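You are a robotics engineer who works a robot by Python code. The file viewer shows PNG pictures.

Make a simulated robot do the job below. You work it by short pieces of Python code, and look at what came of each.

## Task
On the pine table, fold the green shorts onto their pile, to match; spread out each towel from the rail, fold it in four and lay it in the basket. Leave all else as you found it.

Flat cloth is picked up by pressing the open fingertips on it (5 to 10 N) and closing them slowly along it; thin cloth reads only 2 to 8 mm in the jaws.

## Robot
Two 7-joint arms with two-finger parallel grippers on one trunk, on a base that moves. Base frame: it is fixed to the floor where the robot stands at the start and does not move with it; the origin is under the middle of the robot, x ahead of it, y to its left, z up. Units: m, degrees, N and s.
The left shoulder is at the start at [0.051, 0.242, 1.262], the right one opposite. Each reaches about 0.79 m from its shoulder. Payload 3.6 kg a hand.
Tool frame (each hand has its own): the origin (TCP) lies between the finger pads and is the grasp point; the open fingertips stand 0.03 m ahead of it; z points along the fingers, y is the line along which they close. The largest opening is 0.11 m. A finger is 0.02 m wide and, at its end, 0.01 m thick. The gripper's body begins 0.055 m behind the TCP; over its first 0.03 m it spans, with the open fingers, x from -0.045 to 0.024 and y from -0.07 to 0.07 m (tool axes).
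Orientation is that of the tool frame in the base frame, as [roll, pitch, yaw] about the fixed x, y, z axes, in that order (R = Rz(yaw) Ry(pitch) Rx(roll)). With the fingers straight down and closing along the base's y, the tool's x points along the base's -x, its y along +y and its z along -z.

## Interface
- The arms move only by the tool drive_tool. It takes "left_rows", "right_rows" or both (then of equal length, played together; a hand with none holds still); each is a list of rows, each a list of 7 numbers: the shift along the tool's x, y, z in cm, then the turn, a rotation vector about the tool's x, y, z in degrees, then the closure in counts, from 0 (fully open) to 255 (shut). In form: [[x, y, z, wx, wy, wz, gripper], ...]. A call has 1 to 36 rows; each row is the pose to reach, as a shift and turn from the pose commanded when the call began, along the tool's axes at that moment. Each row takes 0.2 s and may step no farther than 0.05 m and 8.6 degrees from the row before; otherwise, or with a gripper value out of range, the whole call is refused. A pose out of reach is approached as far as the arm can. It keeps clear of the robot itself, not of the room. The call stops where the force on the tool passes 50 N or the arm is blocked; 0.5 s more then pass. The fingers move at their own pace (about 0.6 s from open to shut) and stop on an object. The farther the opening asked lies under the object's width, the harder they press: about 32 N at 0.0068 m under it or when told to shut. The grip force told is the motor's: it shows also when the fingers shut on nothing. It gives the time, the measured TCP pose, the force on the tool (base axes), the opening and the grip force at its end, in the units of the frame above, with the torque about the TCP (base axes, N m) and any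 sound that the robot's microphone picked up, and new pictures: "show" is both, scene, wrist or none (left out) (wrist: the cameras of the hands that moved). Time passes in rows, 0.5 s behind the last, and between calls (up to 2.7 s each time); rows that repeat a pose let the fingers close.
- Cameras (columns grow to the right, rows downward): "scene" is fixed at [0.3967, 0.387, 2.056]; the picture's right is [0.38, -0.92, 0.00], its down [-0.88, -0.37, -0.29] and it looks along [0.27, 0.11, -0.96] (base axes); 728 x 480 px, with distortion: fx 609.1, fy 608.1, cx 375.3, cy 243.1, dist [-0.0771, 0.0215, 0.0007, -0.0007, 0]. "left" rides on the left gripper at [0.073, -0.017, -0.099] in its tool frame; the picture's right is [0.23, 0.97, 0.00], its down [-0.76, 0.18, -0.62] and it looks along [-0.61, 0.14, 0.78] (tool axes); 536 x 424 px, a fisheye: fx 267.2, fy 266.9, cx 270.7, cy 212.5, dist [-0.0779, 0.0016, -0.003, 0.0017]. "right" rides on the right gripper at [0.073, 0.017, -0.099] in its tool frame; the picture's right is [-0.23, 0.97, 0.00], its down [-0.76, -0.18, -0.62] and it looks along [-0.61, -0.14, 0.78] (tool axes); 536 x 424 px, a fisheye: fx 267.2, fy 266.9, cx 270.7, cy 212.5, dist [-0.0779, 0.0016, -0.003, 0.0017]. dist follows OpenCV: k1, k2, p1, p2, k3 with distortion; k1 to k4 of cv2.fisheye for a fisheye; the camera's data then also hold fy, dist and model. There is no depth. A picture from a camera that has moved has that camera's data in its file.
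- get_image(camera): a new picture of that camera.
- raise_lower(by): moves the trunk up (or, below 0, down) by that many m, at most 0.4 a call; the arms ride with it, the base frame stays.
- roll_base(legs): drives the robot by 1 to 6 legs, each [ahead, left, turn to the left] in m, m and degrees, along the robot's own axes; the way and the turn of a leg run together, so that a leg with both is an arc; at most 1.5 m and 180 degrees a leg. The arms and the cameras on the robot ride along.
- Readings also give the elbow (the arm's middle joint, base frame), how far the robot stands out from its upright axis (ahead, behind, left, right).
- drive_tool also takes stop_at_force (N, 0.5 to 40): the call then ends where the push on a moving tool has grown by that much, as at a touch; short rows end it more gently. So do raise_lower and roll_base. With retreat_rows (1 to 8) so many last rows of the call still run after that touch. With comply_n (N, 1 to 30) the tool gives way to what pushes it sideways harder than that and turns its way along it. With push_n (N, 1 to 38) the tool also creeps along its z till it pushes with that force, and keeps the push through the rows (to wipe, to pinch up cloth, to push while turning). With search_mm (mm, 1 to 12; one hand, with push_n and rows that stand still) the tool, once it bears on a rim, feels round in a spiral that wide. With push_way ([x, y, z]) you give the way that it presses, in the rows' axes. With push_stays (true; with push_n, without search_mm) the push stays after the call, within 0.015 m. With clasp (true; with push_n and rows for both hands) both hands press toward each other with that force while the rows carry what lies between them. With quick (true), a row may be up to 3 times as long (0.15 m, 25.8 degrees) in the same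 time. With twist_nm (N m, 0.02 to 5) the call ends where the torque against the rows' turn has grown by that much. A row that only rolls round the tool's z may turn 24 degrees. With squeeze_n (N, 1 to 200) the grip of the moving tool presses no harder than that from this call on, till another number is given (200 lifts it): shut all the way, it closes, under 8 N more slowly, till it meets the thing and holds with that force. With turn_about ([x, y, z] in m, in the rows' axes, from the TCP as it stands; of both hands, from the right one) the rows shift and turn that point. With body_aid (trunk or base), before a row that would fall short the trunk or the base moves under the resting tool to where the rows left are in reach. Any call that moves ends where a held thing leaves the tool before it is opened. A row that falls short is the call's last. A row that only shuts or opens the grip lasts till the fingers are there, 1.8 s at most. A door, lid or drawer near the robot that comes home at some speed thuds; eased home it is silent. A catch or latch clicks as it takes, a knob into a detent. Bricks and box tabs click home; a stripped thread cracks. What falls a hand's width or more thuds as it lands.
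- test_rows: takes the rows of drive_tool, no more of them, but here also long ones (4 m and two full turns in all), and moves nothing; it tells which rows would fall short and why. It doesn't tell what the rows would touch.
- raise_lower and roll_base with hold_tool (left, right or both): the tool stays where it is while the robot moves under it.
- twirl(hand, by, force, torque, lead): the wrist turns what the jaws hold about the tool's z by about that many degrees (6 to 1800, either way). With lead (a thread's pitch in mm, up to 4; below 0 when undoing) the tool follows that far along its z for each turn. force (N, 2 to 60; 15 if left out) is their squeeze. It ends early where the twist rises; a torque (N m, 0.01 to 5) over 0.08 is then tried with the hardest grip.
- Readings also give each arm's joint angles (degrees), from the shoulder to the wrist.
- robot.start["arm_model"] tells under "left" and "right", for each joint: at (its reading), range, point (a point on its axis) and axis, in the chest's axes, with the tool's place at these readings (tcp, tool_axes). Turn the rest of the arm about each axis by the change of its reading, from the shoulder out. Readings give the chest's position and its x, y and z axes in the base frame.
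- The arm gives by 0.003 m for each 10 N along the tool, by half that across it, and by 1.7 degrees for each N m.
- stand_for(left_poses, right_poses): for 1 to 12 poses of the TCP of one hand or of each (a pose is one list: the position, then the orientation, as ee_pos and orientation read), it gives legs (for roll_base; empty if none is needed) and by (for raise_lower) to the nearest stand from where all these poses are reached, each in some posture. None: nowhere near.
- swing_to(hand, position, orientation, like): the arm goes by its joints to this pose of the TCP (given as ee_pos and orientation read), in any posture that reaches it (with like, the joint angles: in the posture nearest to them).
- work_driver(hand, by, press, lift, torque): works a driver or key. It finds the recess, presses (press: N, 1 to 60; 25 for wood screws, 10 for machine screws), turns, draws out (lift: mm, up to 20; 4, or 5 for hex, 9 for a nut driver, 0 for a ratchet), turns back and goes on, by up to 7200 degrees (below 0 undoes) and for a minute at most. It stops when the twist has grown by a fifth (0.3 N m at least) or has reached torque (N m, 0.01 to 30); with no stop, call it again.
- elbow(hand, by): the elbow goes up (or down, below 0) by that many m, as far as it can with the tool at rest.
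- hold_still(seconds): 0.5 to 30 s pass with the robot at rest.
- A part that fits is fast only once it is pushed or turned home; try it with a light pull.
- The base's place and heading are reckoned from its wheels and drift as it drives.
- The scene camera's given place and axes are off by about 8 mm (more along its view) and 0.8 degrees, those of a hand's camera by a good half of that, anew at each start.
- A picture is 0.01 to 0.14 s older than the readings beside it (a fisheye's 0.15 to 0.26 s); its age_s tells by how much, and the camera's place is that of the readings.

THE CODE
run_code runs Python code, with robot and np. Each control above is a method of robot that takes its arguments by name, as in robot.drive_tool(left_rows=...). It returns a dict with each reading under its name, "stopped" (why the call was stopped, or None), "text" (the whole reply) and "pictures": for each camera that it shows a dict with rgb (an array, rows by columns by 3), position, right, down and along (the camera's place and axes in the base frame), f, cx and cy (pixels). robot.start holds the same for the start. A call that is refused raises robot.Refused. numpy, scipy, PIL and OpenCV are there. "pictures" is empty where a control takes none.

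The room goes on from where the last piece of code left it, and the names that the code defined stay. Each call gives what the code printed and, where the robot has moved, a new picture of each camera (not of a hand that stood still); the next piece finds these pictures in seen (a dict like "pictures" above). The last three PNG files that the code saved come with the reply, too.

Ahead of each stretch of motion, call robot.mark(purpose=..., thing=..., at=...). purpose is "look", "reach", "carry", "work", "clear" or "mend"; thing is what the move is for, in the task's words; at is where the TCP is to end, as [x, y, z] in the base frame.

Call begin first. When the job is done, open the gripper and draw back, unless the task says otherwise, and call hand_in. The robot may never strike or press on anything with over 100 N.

Request:
begin()

```text
The code runs in /workdir/runs/start0.
t: 0.0
left_ee_pos: [0.3981, 0.4306, 1.3411]
left_orientation: [179.7, -0.5, 179.8]
left_ft_force: [0.0, 0.0, 0.0]
left_wrist_torque: [0.0, 0.0, 0.0]
left_gripper_width: 0.1099
left_gripper_force: 0.1
left_joint angles: [154.1, -10.2, 119.0, 87.2, -115.4, -104.2, -26.1]
left_elbow: [0.2231, 0.212, 1.5221]
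right_ee_pos: [0.3484, 0.0082, 1.3217]
right_orientation: [-179.6, -0.3, 179.7]
right_ft_force: [0.0, 0.0, 0.0]
right_wrist_torque: [0.0, 0.0, 0.0]
right_gripper_width: 0.1099
right_gripper_force: 0.0
right_joint angles: [137.6, 7.1, -91.7, 89.8, -87.0, 116.5, -135.3]
right_elbow: [0.2832, -0.2521, 1.473]
trunk travel left (down, up): [-0.377, 0.386]
robot x, y, heading: [0.0012, 0.0006, 0.0]
stands out: [0.46, 0.27, 0.5, 0.33]
chest position: [0.0419, -0.0172, 1.2665]
chest axes: [[0.9954, 0.0013, -0.0955], [0.0, 0.9999, 0.0136], [0.0955, -0.0136, 0.9953]]
at 0 s; pictures: scene, right, left
```

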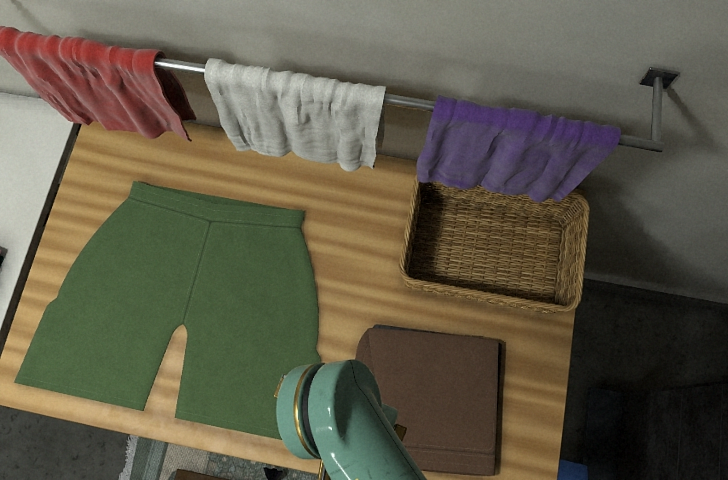

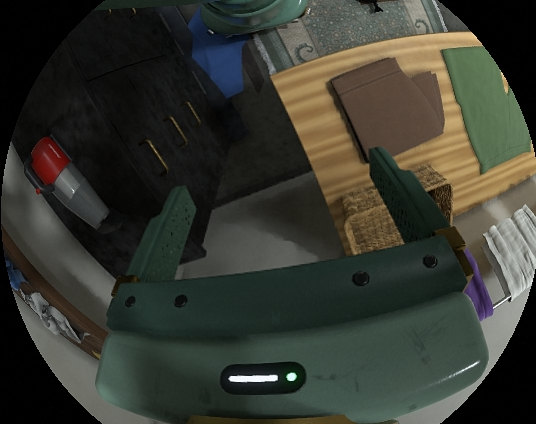

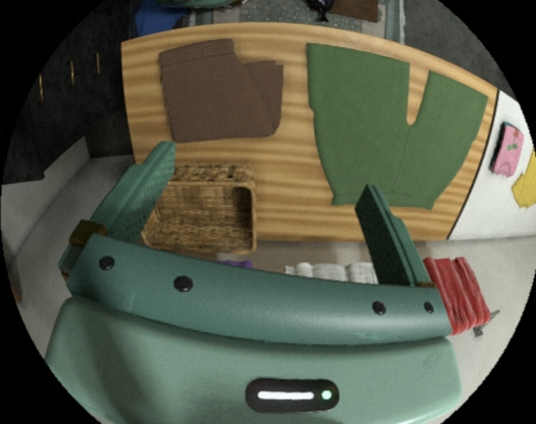

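```python
import numpy as np, cv2, json
from PIL import Image
print(robot.start.keys())
for k,v in robot.start.items():
    if k not in('pictures','text'): print(k, v)
for c,p in robot.start['pictures'].items():
    print(c,{k:(v if k!='rgb' else v.shape) for k,v in p.items()})
def save(p,name,s=2,box=None):
    im=Image.fromarray(p['rgb'] if isinstance(p,dict) else p)
    if box: im=im.crop(box)
    im=im.resize((int(im.width*s),int(im.height*s)),Image.BICUBIC); im.save(name)
P0=robot.start['pictures']
save(P0['scene'],'s.png',2); save(P0['left'],'l.png',2.5); save(P0['right'],'r.png',2.5)
```

```text
dict_keys(['stopped', 'text', 't', 'left_ee_pos', 'left_orientation', 'left_ft_force', 'left_wrist_torque', 'left_gripper_width', 'left_gripper_force', 'left_joint angles', 'left_elbow', 'right_ee_pos', 'right_orientation', 'right_ft_force', 'right_wrist_torque', 'right_gripper_width', 'right_gripper_force', 'right_joint angles', 'right_elbow', 'trunk travel left (down, up)', 'robot x, y, heading', 'stands out', 'chest position', 'chest axes', 'pictures', 'arm_model'])
stopped None
t 0.0
left_ee_pos [0.3981, 0.4306, 1.3411]
left_orientation [179.7, -0.5, 179.8]
left_ft_force [0.0, 0.0, 0.0]
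left_wrist_torque [0.0, 0.0, 0.0]
left_gripper_width 0.1099
left_gripper_force 0.1
left_joint angles [154.1, -10.2, 119.0, 87.2, -115.4, -104.2, -26.1]
left_elbow [0.2231, 0.212, 1.5221]
right_ee_pos [0.3484, 0.0082, 1.3217]
right_orientation [-179.6, -0.3, 179.7]
right_ft_force [0.0, 0.0, 0.0]
right_wrist_torque [0.0, 0.0, 0.0]
right_gripper_width 0.1099
right_gripper_force 0.0
right_joint angles [137.6, 7.1, -91.7, 89.8, -87.0, 116.5, -135.3]
right_elbow [0.2832, -0.2521, 1.473]
trunk travel left (down, up) [-0.377, 0.386]
robot x, y, heading [0.0012, 0.0006, 0.0]
stands out [0.46, 0.27, 0.5, 0.33]
chest position [0.0419, -0.0172, 1.2665]
chest axes [[0.9954, 0.0013, -0.0955], [0.0, 0.9999, 0.0136], [0.0955, -0.0136, 0.9953]]
arm_model {'left': {'at': [154.1, -10.18, 118.97, 87.19, -115.44, -104.18, -26.12], 'range': [[-66.0, 170.0], [-23.0, 147.0], [-147.0, 147.0], [2.0, 144.0], [-164.0, 164.0], [-164.0, 164.0], [-172.0, 172.0]], 'point': [[0.0099, 0.1908, -0.0058], [0.01, 0.2589, -0.0067], [0.0495, 0.2434, 0.0767], [0.1564, 0.2324, 0.2691], [0.2164, 0.3047, 0.2918], [0.3192, 0.4713, 0.2847], [0.3244, 0.47, 0.23]], 'axis': [[-0.0013, -0.9999, 0.0136], [-0.9032, 0.007, 0.4292], [-0.4222, 0.1651, -0.8913], [-0.7529, 0.4838, 0.4463], [-0.525, -0.8504, 0.0362], [0.3279, -0.7672, 0.5513], [-0.0948, 0.0227, 0.9952]], 'slides': [False, False, False, False, False, False, False], 'tcp': [0.3372, 0.467, 0.0956], 'tool_axes': [[-0.9955, 0.0031, -0.0949], [0.0053, 0.9997, -0.0223], [0.0948, -0.0227, -0.9952]]}, 'right': {'at': [137.56, 7.14, -91.74, 89.8, -86.98, 116.48, -135.28], 'range': [[-66.0, 170.0], [-23.0, 147.0], [-147.0, 147.0], [2.0, 144.0], [-164.0, 164.0], [-164.0, 164.0], [-172.0, 172.0]], 'point': [[0.0094, -0.1565, -0.001], [0.0093, -0.2245, -0.0001], [0.0714, -0.2353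, 0.0691], [0.2194, -0.2315, 0.2323], [0.2488, -0.1435, 0.2595], [0.2702, 0.0507, 0.2715], [0.2756, 0.0489, 0.2168]], 'axis': [[-0.0013, -0.9999, 0.0136], [0.7436, -0.01, -0.6686], [0.6633, -0.1152, 0.7394], [-0.7407, 0.0402, 0.6707], [0.1093, 0.9921, 0.0612], [-0.5524, 0.6007, -0.578], [0.0981, -0.0342, -0.9946]], 'slides': [False, False, False, False, False, False, False], 'tcp': [0.2889, 0.0443, 0.0825], 'tool_axes': [[-0.9952, 0.0047, -0.0983], [0.008, 0.9994, -0.0336], [0.0981, -0.0342, -0.9946]]}}
scene {'position': array([0.3967, 0.387 , 2.056 ]), 'right': array([ 0.3826, -0.9239,  0.    ]), 'down': array([-0.8847, -0.3663, -0.2884]), 'along': array([ 0.2665,  0.1103, -0.9575]), 'f': 609.1, 'cx': 375.3, 'cy': 243.1, 'fy': 608.1, 'dist': array([-0.0771,  0.0215,  0.0007, -0.0007,  0.    ]), 'model': 'radial', 'age_s': 0.107, 'rgb': (480, 728, 3)}
right {'position': array([0.2765, 0.0266, 1.4203]), 'right': array([ 0.2337,  0.9722, -0.0067]), 'down': array([ 0.7643, -0.1795,  0.6194]), 'along': array([ 0.6011, -0.1499, -0.7851]), 'f': 267.2, 'cx': 270.7, 'cy': 212.5, 'fy': 266.9, 'dist': array([-0.0779,  0.0016, -0.003 ,  0.0017]), 'model': 'fisheye', 'age_s': 0.238, 'rgb': (424, 536, 3)}
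left {'position': array([0.3259, 0.4127, 1.4407]), 'right': array([-0.2222,  0.975 ,  0.0082]), 'down': array([0.7683, 0.1699, 0.6171]), 'along': array([ 0.6003,  0.1433, -0.7868]), 'f': 267.2, 'cx': 270.7, 'cy': 212.5, 'fy': 266.9, 'dist': array([-0.0779,  0.0016, -0.003 ,  0.0017]), 'model': 'fisheye', 'age_s': 0.19, 'rgb': (424, 536, 3)}
at 0 s; pictures: s.png, l.png, r.png
```

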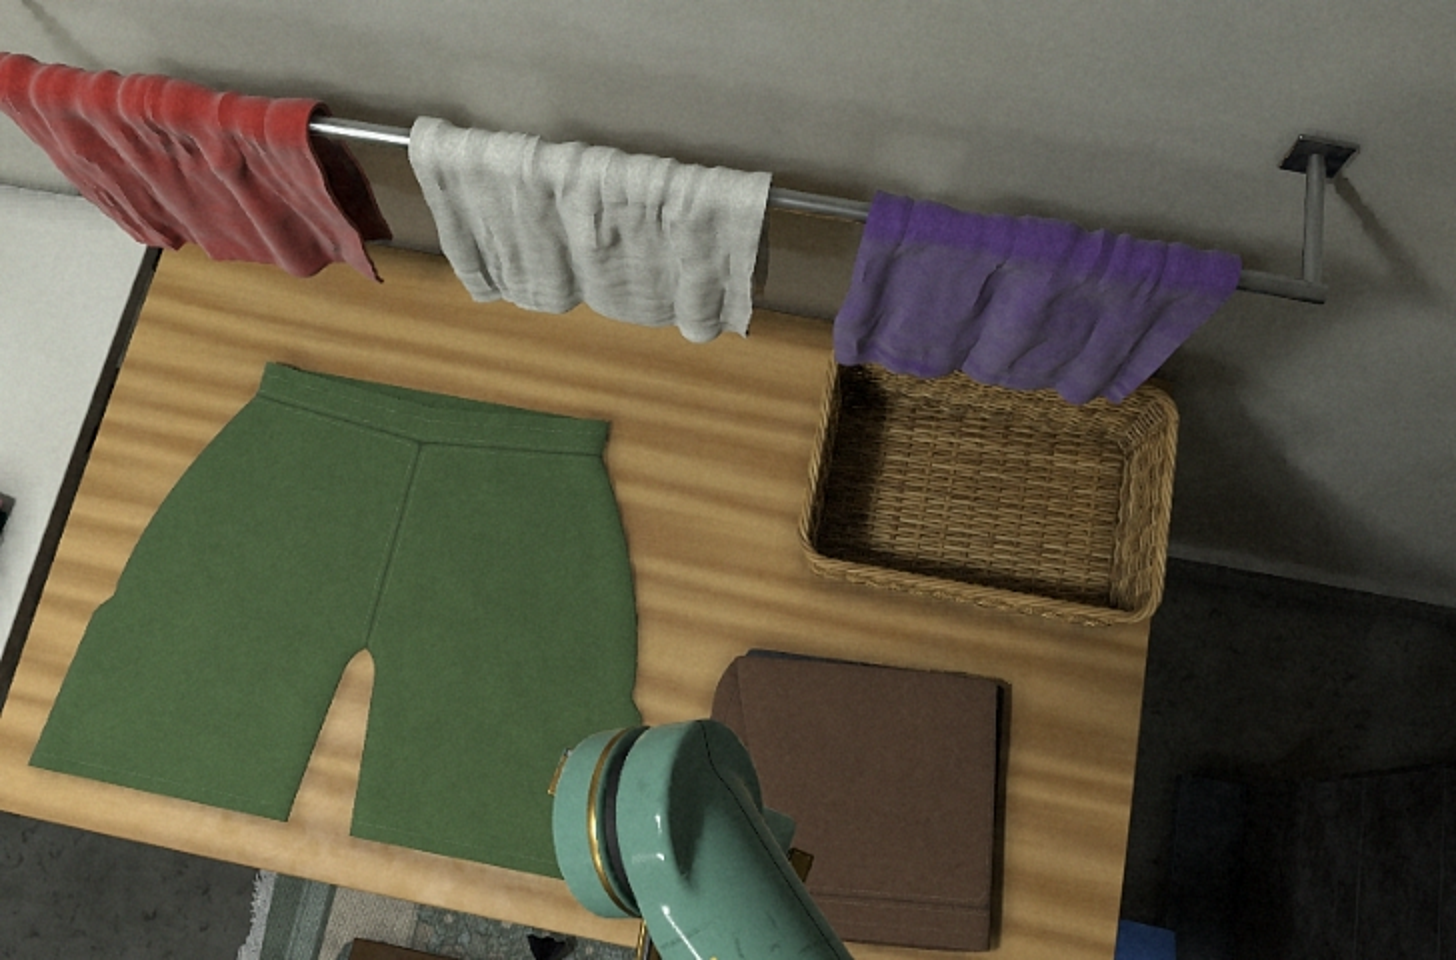

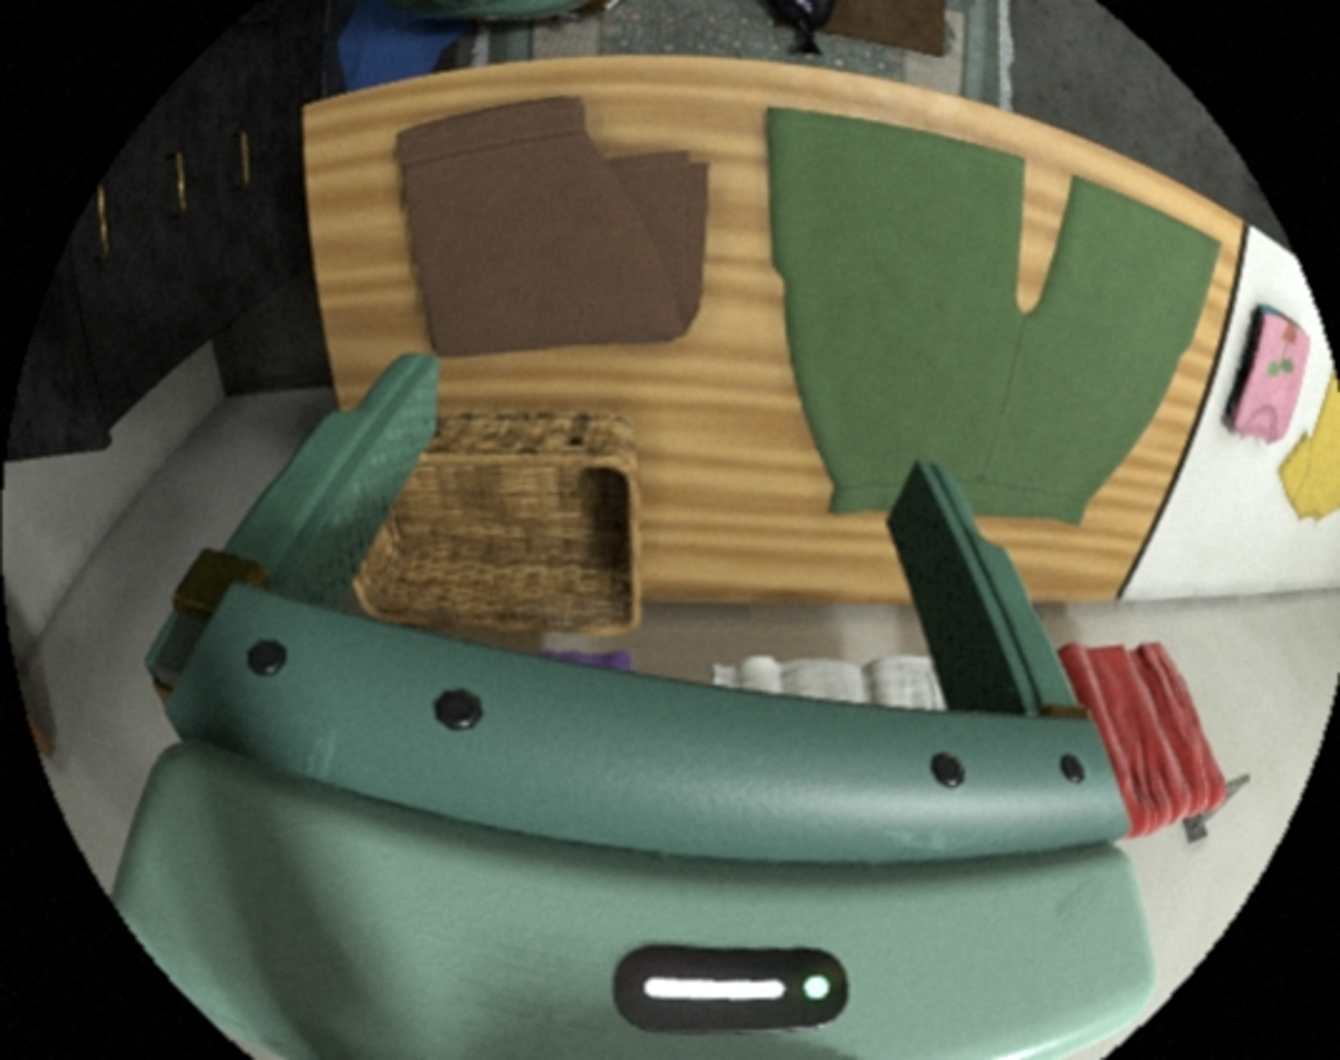

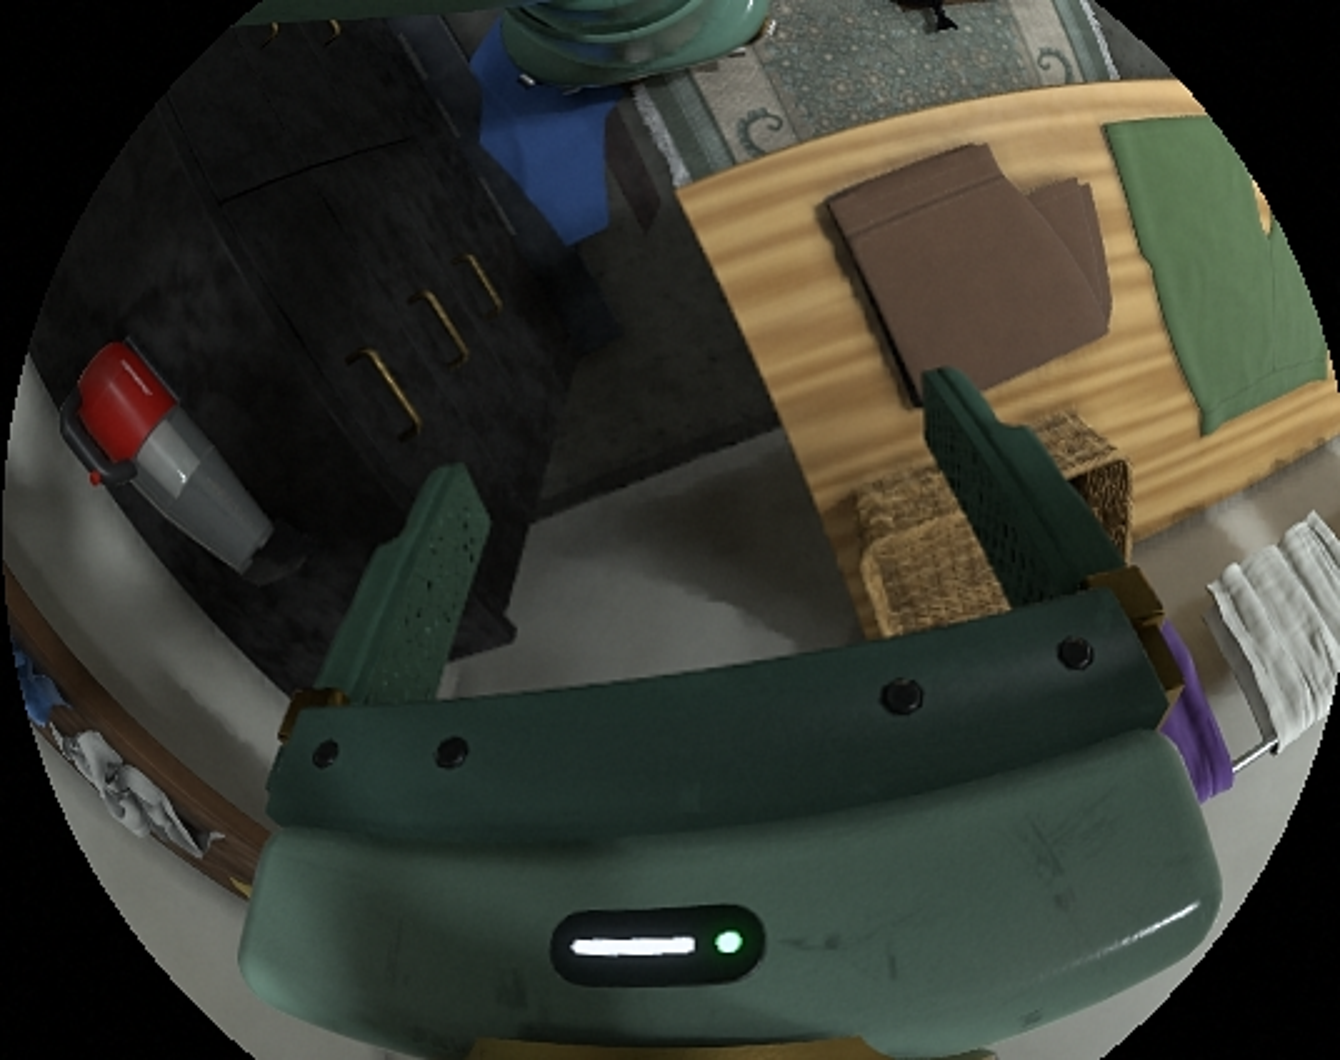

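```python
from scipy.spatial.transform import Rotation as Rot
def camR(p): return np.array([p['right'],p['down'],p['along']],float).T
def Kof(p): return np.array([[p['f'],0,p['cx']],[0,p.get('fy',p['f']),p['cy']],[0,0,1.]])
def ray(p,u,v):
    d=np.array(p['dist'],float)
    if p['model']=='fisheye':
        x=(u-p['cx'])/p['f']; y=(v-p['cy'])/p['fy']; td=np.hypot(x,y); t=td
        for _ in range(30):
            t-= (t*(1+d[0]*t**2+d[1]*t**4+d[2]*t**6+d[3]*t**8)-td)/(1+3*d[0]*t**2+5*d[1]*t**4+7*d[2]*t**6+9*d[3]*t**8)
        r=np.array([np.sin(t)*x/max(td,1e-9),np.sin(t)*y/max(td,1e-9),np.cos(t)])
    else:
        q=cv2.undistortPoints(np.array([[[u,v]]],float),Kof(p),d)[0,0]; r=np.array([q[0],q[1],1.])
    r=camR(p)@r; return r/np.linalg.norm(r)
def proj(p,X):
    X=np.atleast_2d(np.array(X,float)); c=(X-np.array(p['position']))@camR(p); d=np.array(p['dist'],float)
    if p['model']=='fisheye':
        r=np.hypot(c[:,0],c[:,1]); t=np.arctan2(r,c[:,2]); td=t*(1+d[0]*t**2+d[1]*t**4+d[2]*t**6+d[3]*t**8)
        s=td/np.maximum(r,1e-9); x=c[:,0]*s; y=c[:,1]*s
    else:
        a=c[:,0]/c[:,2]; b=c[:,1]/c[:,2]; r2=a*a+b*b; k=1+d[0]*r2+d[1]*r2**2+d[4]*r2**3
        x=a*k+2*d[2]*a*b+d[3]*(r2+2*a*a); y=b*k+d[2]*(r2+2*b*b)+2*d[3]*a*b
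    return np.stack([x*p['f']+p['cx'],y*p['fy']+p['cy']],1)
def onz(p,u,v,z):
    r=ray(p,u,v); o=np.array(p['position']); return o+r*(z-o[2])/r[2]
def tri(*obs):
    A=np.zeros((3,3)); b=np.zeros(3); L=[]
    for p,u,v in obs:
        r=ray(p,u,v); o=np.array(p['position']); M=np.eye(3)-np.outer(r,r); A+=M; b+=M@o; L.append((M,o))
    X=np.linalg.solve(A,b); return X.round(4),[round(float(np.linalg.norm(M@(X-o))),4) for M,o in L]
S,L,R=P0['scene'],P0['left'],P0['right']
def s2(u,v,k=2): return (u+.5)/k-.5,(v+.5)/k-.5
pts={'hemLL':((29,765),(1220,242),None),'hemLi':((288,821),(1074,178),None),'hemRi':((351,835),(1025,158),None),
'crotch':((367,648),(1028,315),None),'wL':((267,363),(1080,524),None),'wR':((609,421),(831,513),(1203,436)),
'hemR':(None,(768,108),(1102,125)),'pileFR':((1000,682),(440,356),(922,405)),'pileNR':((989,949),(398,134),(826,200)),
'tabNR':(None,(303,104),(677,189)),'pileW':(None,(581,97),(987,143)),'white_bl':((749,337),(714,667),(1208,586)),'red_br':((383,281),(1060,648),None),'white_tr':((771,174),None,(1280,752)),'purp_tl':((877,192),None,(1232,790))}
for n,(a,b,c) in pts.items():
    o=[]
    if a:o.append((S,*s2(*a)))
    if b:o.append((L,*s2(*b,2.5)))
    if c:o.append((R,*s2(*c,2.5)))
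    print(n,tri(*o))
```

```text
hemLL (array([0.1895, 1.0928, 0.8237]), [0.0026, 0.0026])
hemLi (array([0.2481, 0.8131, 0.8432]), [0.001, 0.001])
hemRi (array([0.2583, 0.7511, 0.8388]), [0.0011, 0.0011])
crotch (array([0.4262, 0.8277, 0.824 ]), [0.0038, 0.0038])
wL (array([0.6716, 1.087 , 0.806 ]), [0.0003, 0.0003])
wR (array([0.768 , 0.7138, 0.7708]), [0.0037, 0.0065, 0.0076])
hemR (array([0.3154, 0.5043, 0.7581]), [0.0091, 0.0091])
pileFR (array([0.6519, 0.2146, 0.7753]), [0.0051, 0.0058, 0.0033])
pileNR (array([0.3962, 0.1372, 0.7832]), [0.0053, 0.0089, 0.0058])
tabNR (array([0.3565, 0.0019, 0.7705]), [0.0098, 0.0098])
pileW (array([0.3434, 0.3243, 0.7826]), [0.0092, 0.0092])
white_bl (array([0.83  , 0.5674, 0.9965]), [0.0023, 0.0023, 0.004])
red_br (array([0.7144, 0.9092, 1.0418]), [0.0235, 0.0235])
white_tr (array([0.854 , 0.5606, 1.2502]), [0.0006, 0.0006])
purp_tl (array([0.869 , 0.4797, 1.2548]), [0.0012, 0.0012])
at 0 s; pictures: none, as the robot has not moved
```

```python
def ortho(p,z,xr=(0.1,1.05),yr=(-0.1,1.3),res=0.001,grid=0.1,ang=0,org=(0,0)):
    xs=np.arange(xr[1],xr[0],-res); ys=np.arange(yr[1],yr[0],-res)
    Y,X=np.meshgrid(ys,xs); c,s=np.cos(np.radians(ang)),np.sin(np.radians(ang))
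    W=np.stack([org[0]+c*X.ravel()-s*Y.ravel(),org[1]+s*X.ravel()+c*Y.ravel(),np.full(X.size,z)],1)
    uv=proj(p,W).astype(np.float32)
    im=cv2.remap(p['rgb'],uv[:,0].reshape(X.shape),uv[:,1].reshape(X.shape),cv2.INTER_CUBIC)
    im=np.ascontiguousarray(im)
    if grid:
        ov=im.copy()
        for x in np.arange(np.ceil(xr[0]/grid)*grid,xr[1],grid):
            r=int(round((xr[1]-x)/res)); cv2.line(ov,(0,r),(im.shape[1],r),(255,255,255),1); cv2.putText(im,f'{x:.2f}',(2,r-2),0,0.45,(255,255,0),1);cv2.putText(ov,f'{x:.2f}',(2,r-2),0,0.45,(255,255,0),1)
        for y in np.arange(np.ceil(yr[0]/grid)*grid,yr[1],grid):
            r=int(round((yr[1]-y)/res)); cv2.line(ov,(r,0),(r,im.shape[0]),(255,255,255),1); cv2.putText(im,f'{y:.2f}',(r+2,12),0,0.45,(255,255,0),1);cv2.putText(ov,f'{y:.2f}',(r+2,12),0,0.45,(255,255,0),1)
        im=cv2.addWeighted(im,0.7,ov,0.3,0)
    return im
for n,p in (('s',S),('l',L),('r',R)):
    Image.fromarray(ortho(p,0.765)).save(n+'.png')
```

```text
at 0 s; pictures: s.png, l.png, r.png
```

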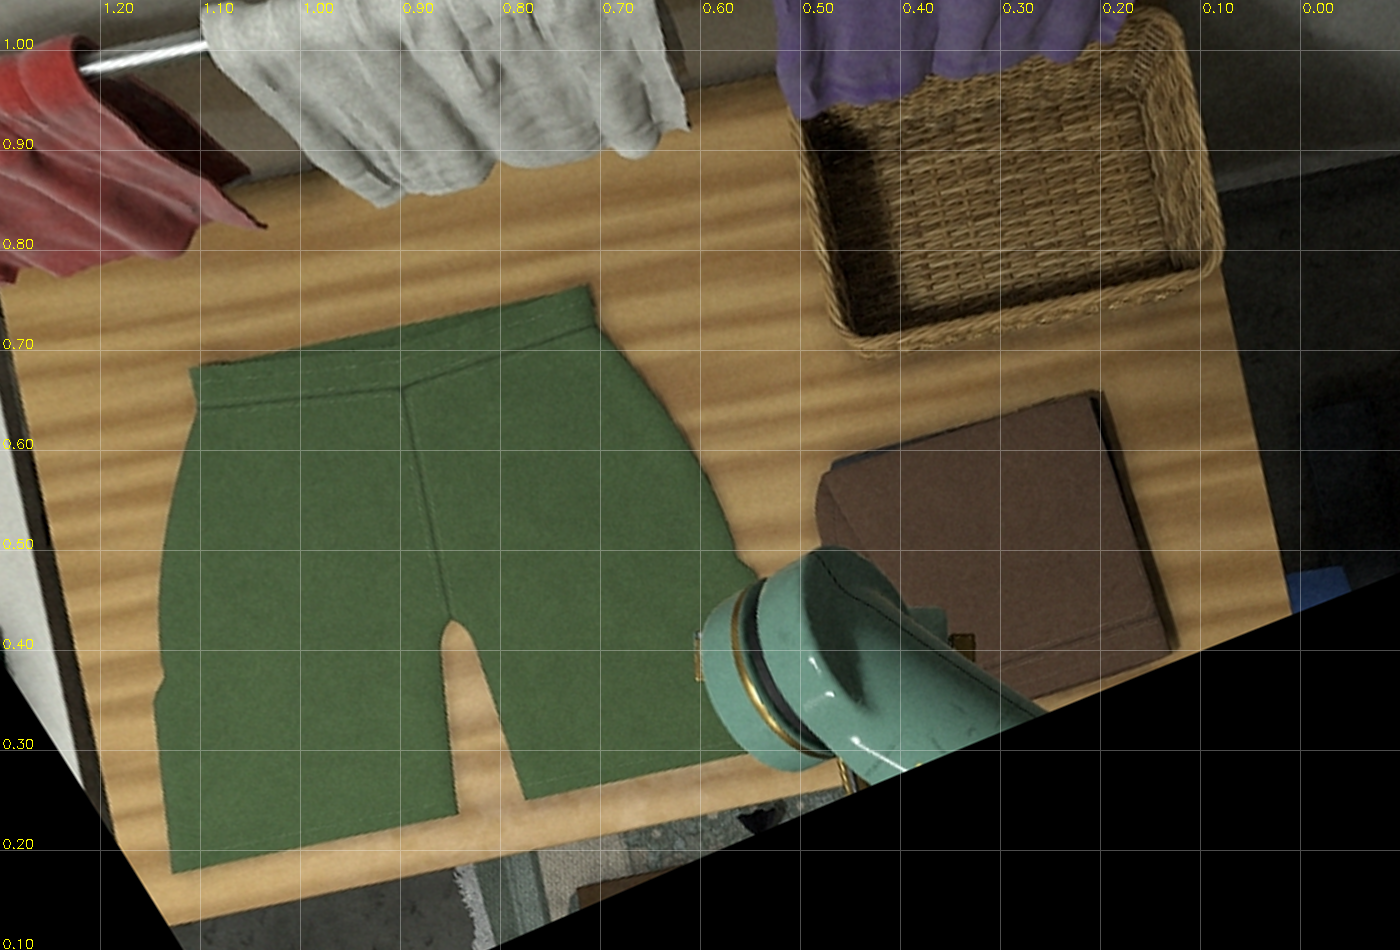

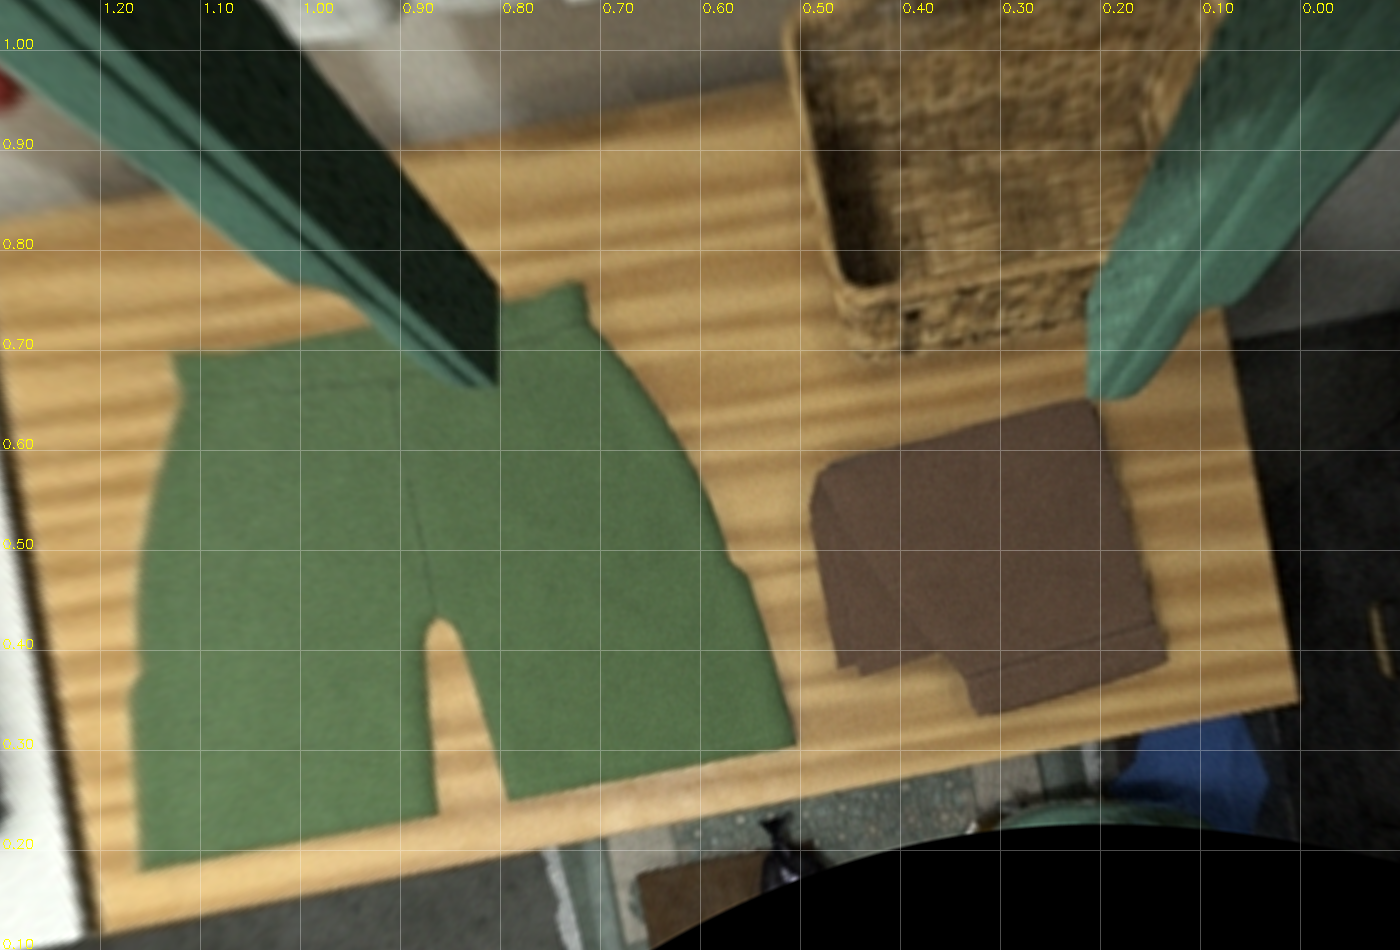

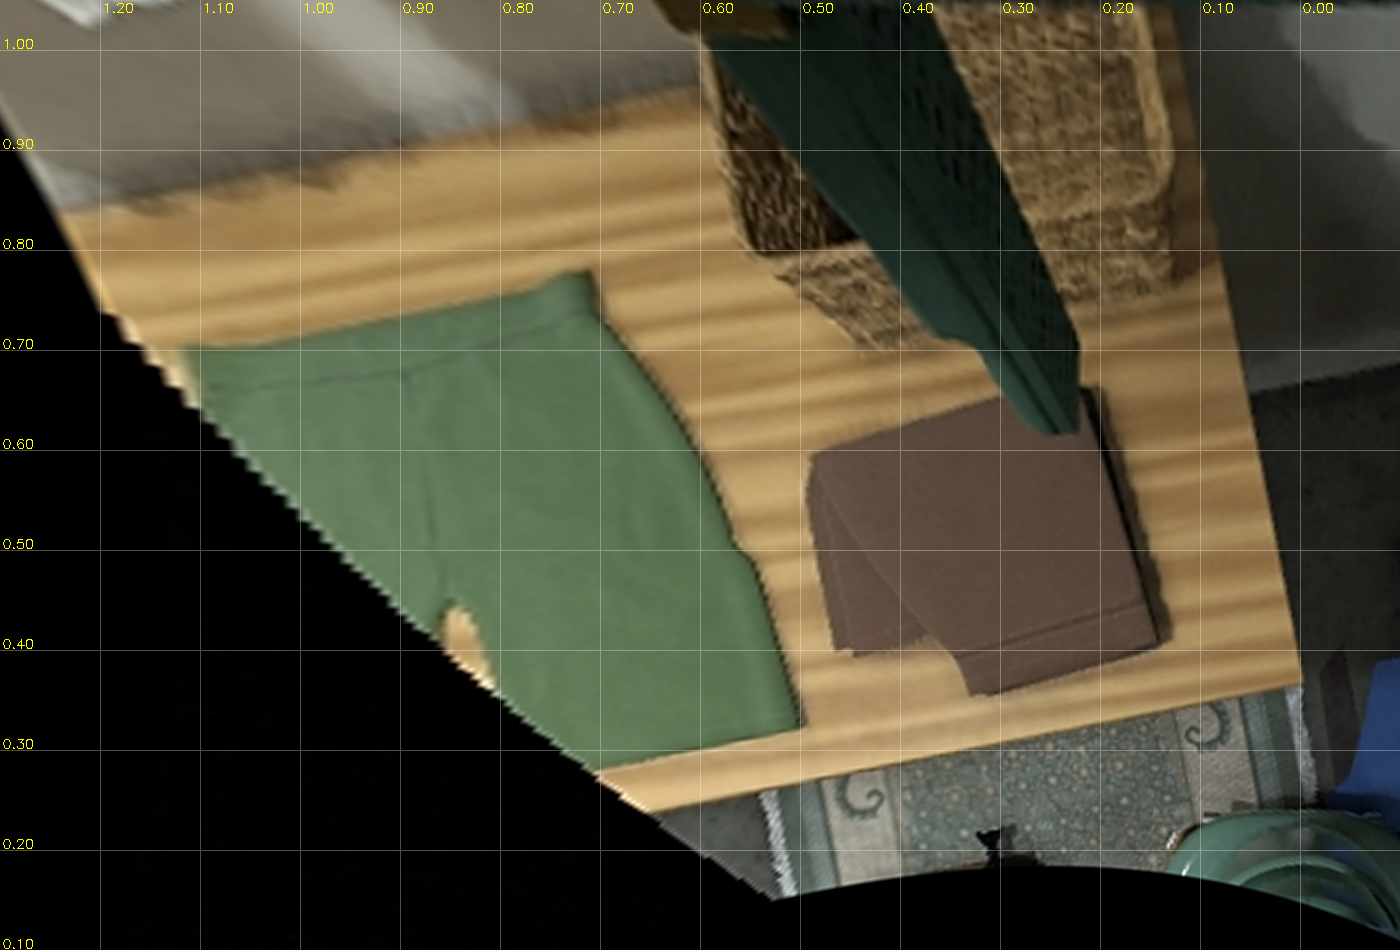

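```python
for n,p in (('s',S),('l',L),('r',R)):
    Image.fromarray(ortho(p,0.0,xr=(-0.6,1.0),yr=(-0.8,1.8),res=0.002,grid=0.2)).save(n+'.png')
```

```text
at 0 s; pictures: s.png, l.png, r.png
```

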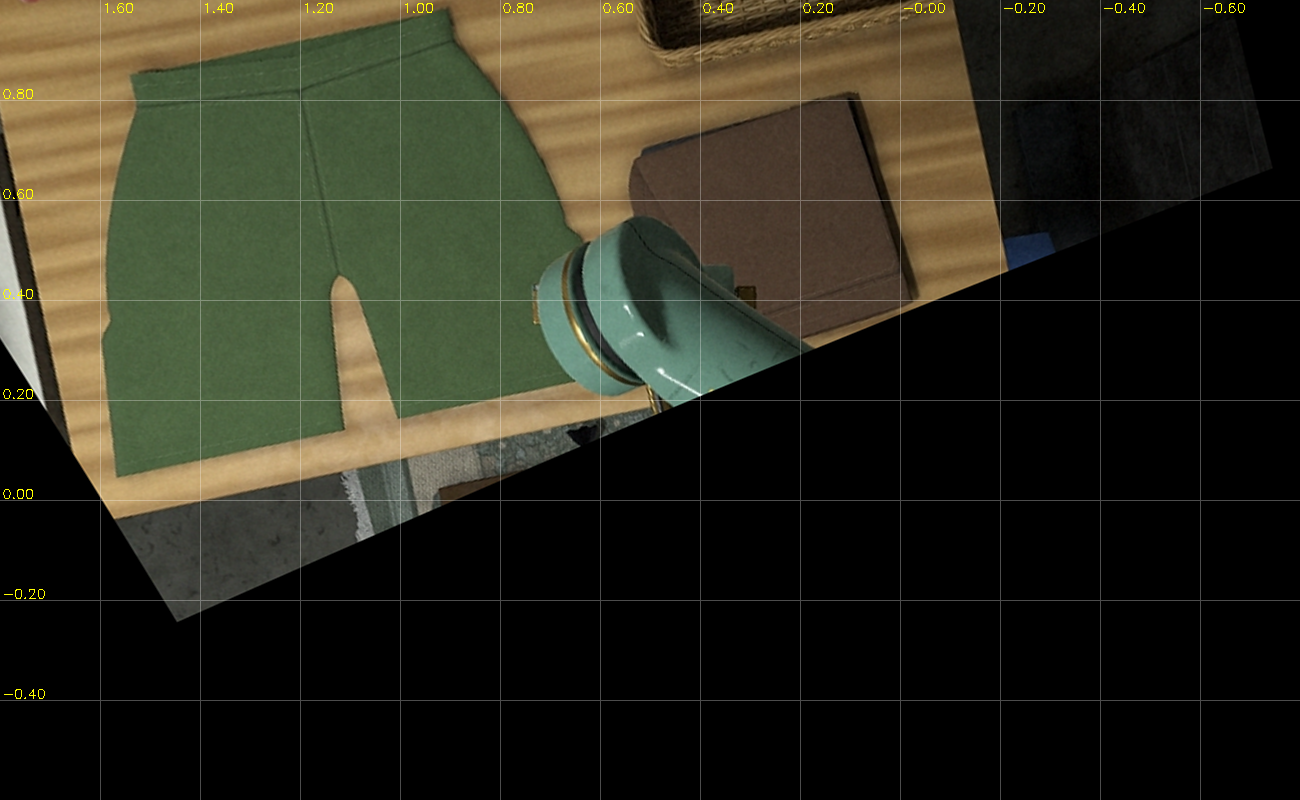

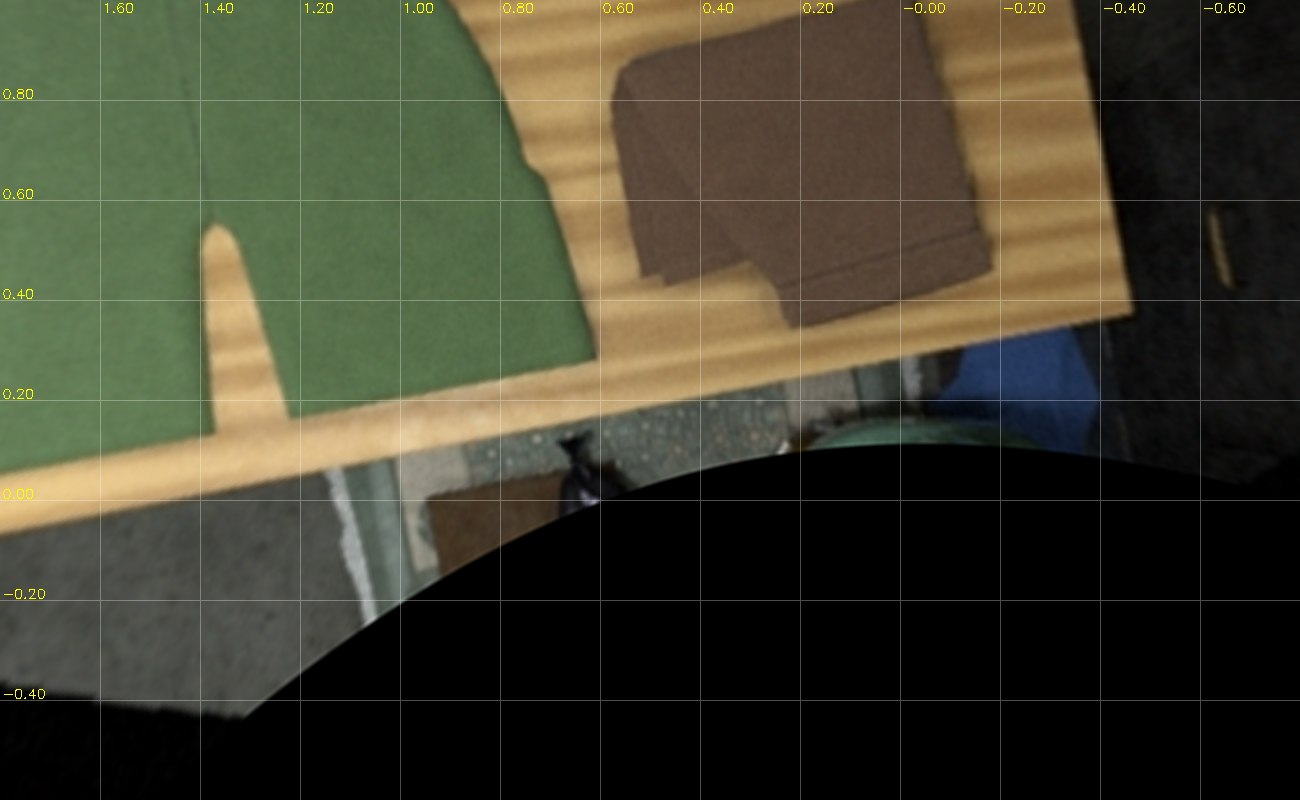

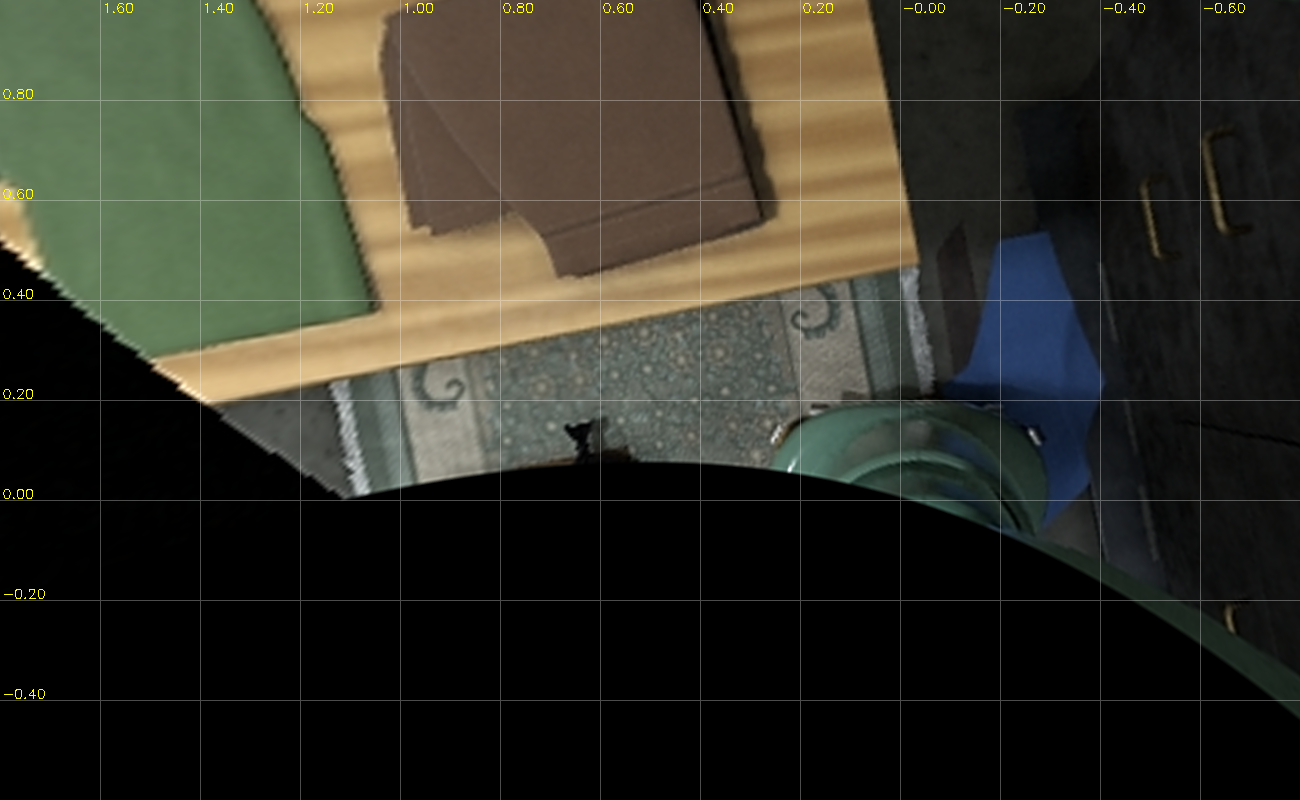

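```python
def gam(im,g=0.6): return (255*(im/255.)**g).astype(np.uint8)
def avg(cam,n=5):
    ps=[robot.get_image(camera=cam) for _ in range(n)]
    ps=[p['pictures'][cam] if 'pictures' in p else p for p in ps]
    q=dict(ps[0]); q['rgb']=np.mean([p['rgb'].astype(float) for p in ps],0).round().astype(np.uint8); return q
L=avg('left');R=avg('right');S=avg('scene')
a=cv2.resize(gam(L['rgb'][0:45,280:410]),None,fx=9,fy=9,interpolation=cv2.INTER_CUBIC)
b=cv2.resize(gam(R['rgb'][0:35,310:440]),None,fx=9,fy=9,interpolation=cv2.INTER_CUBIC)
c=cv2.resize(gam(S['rgb'][445:480,165:295]),None,fx=9,fy=9,interpolation=cv2.INTER_CUBIC)
Image.fromarray(np.vstack([a,b,c])).save('a.png')
save(S,'b.png',3.5,(0,10,400,190)); save(S,'c.png',3.5,(340,50,728,330))
print(tri((S,273,472),(L,323,20),(R,375,10)))
```

```text
(array([ 0.1277,  0.6492, -0.0454]), [0.0109, 0.022, 0.0141])
at 0 s; pictures: a.png, b.png, c.png
```

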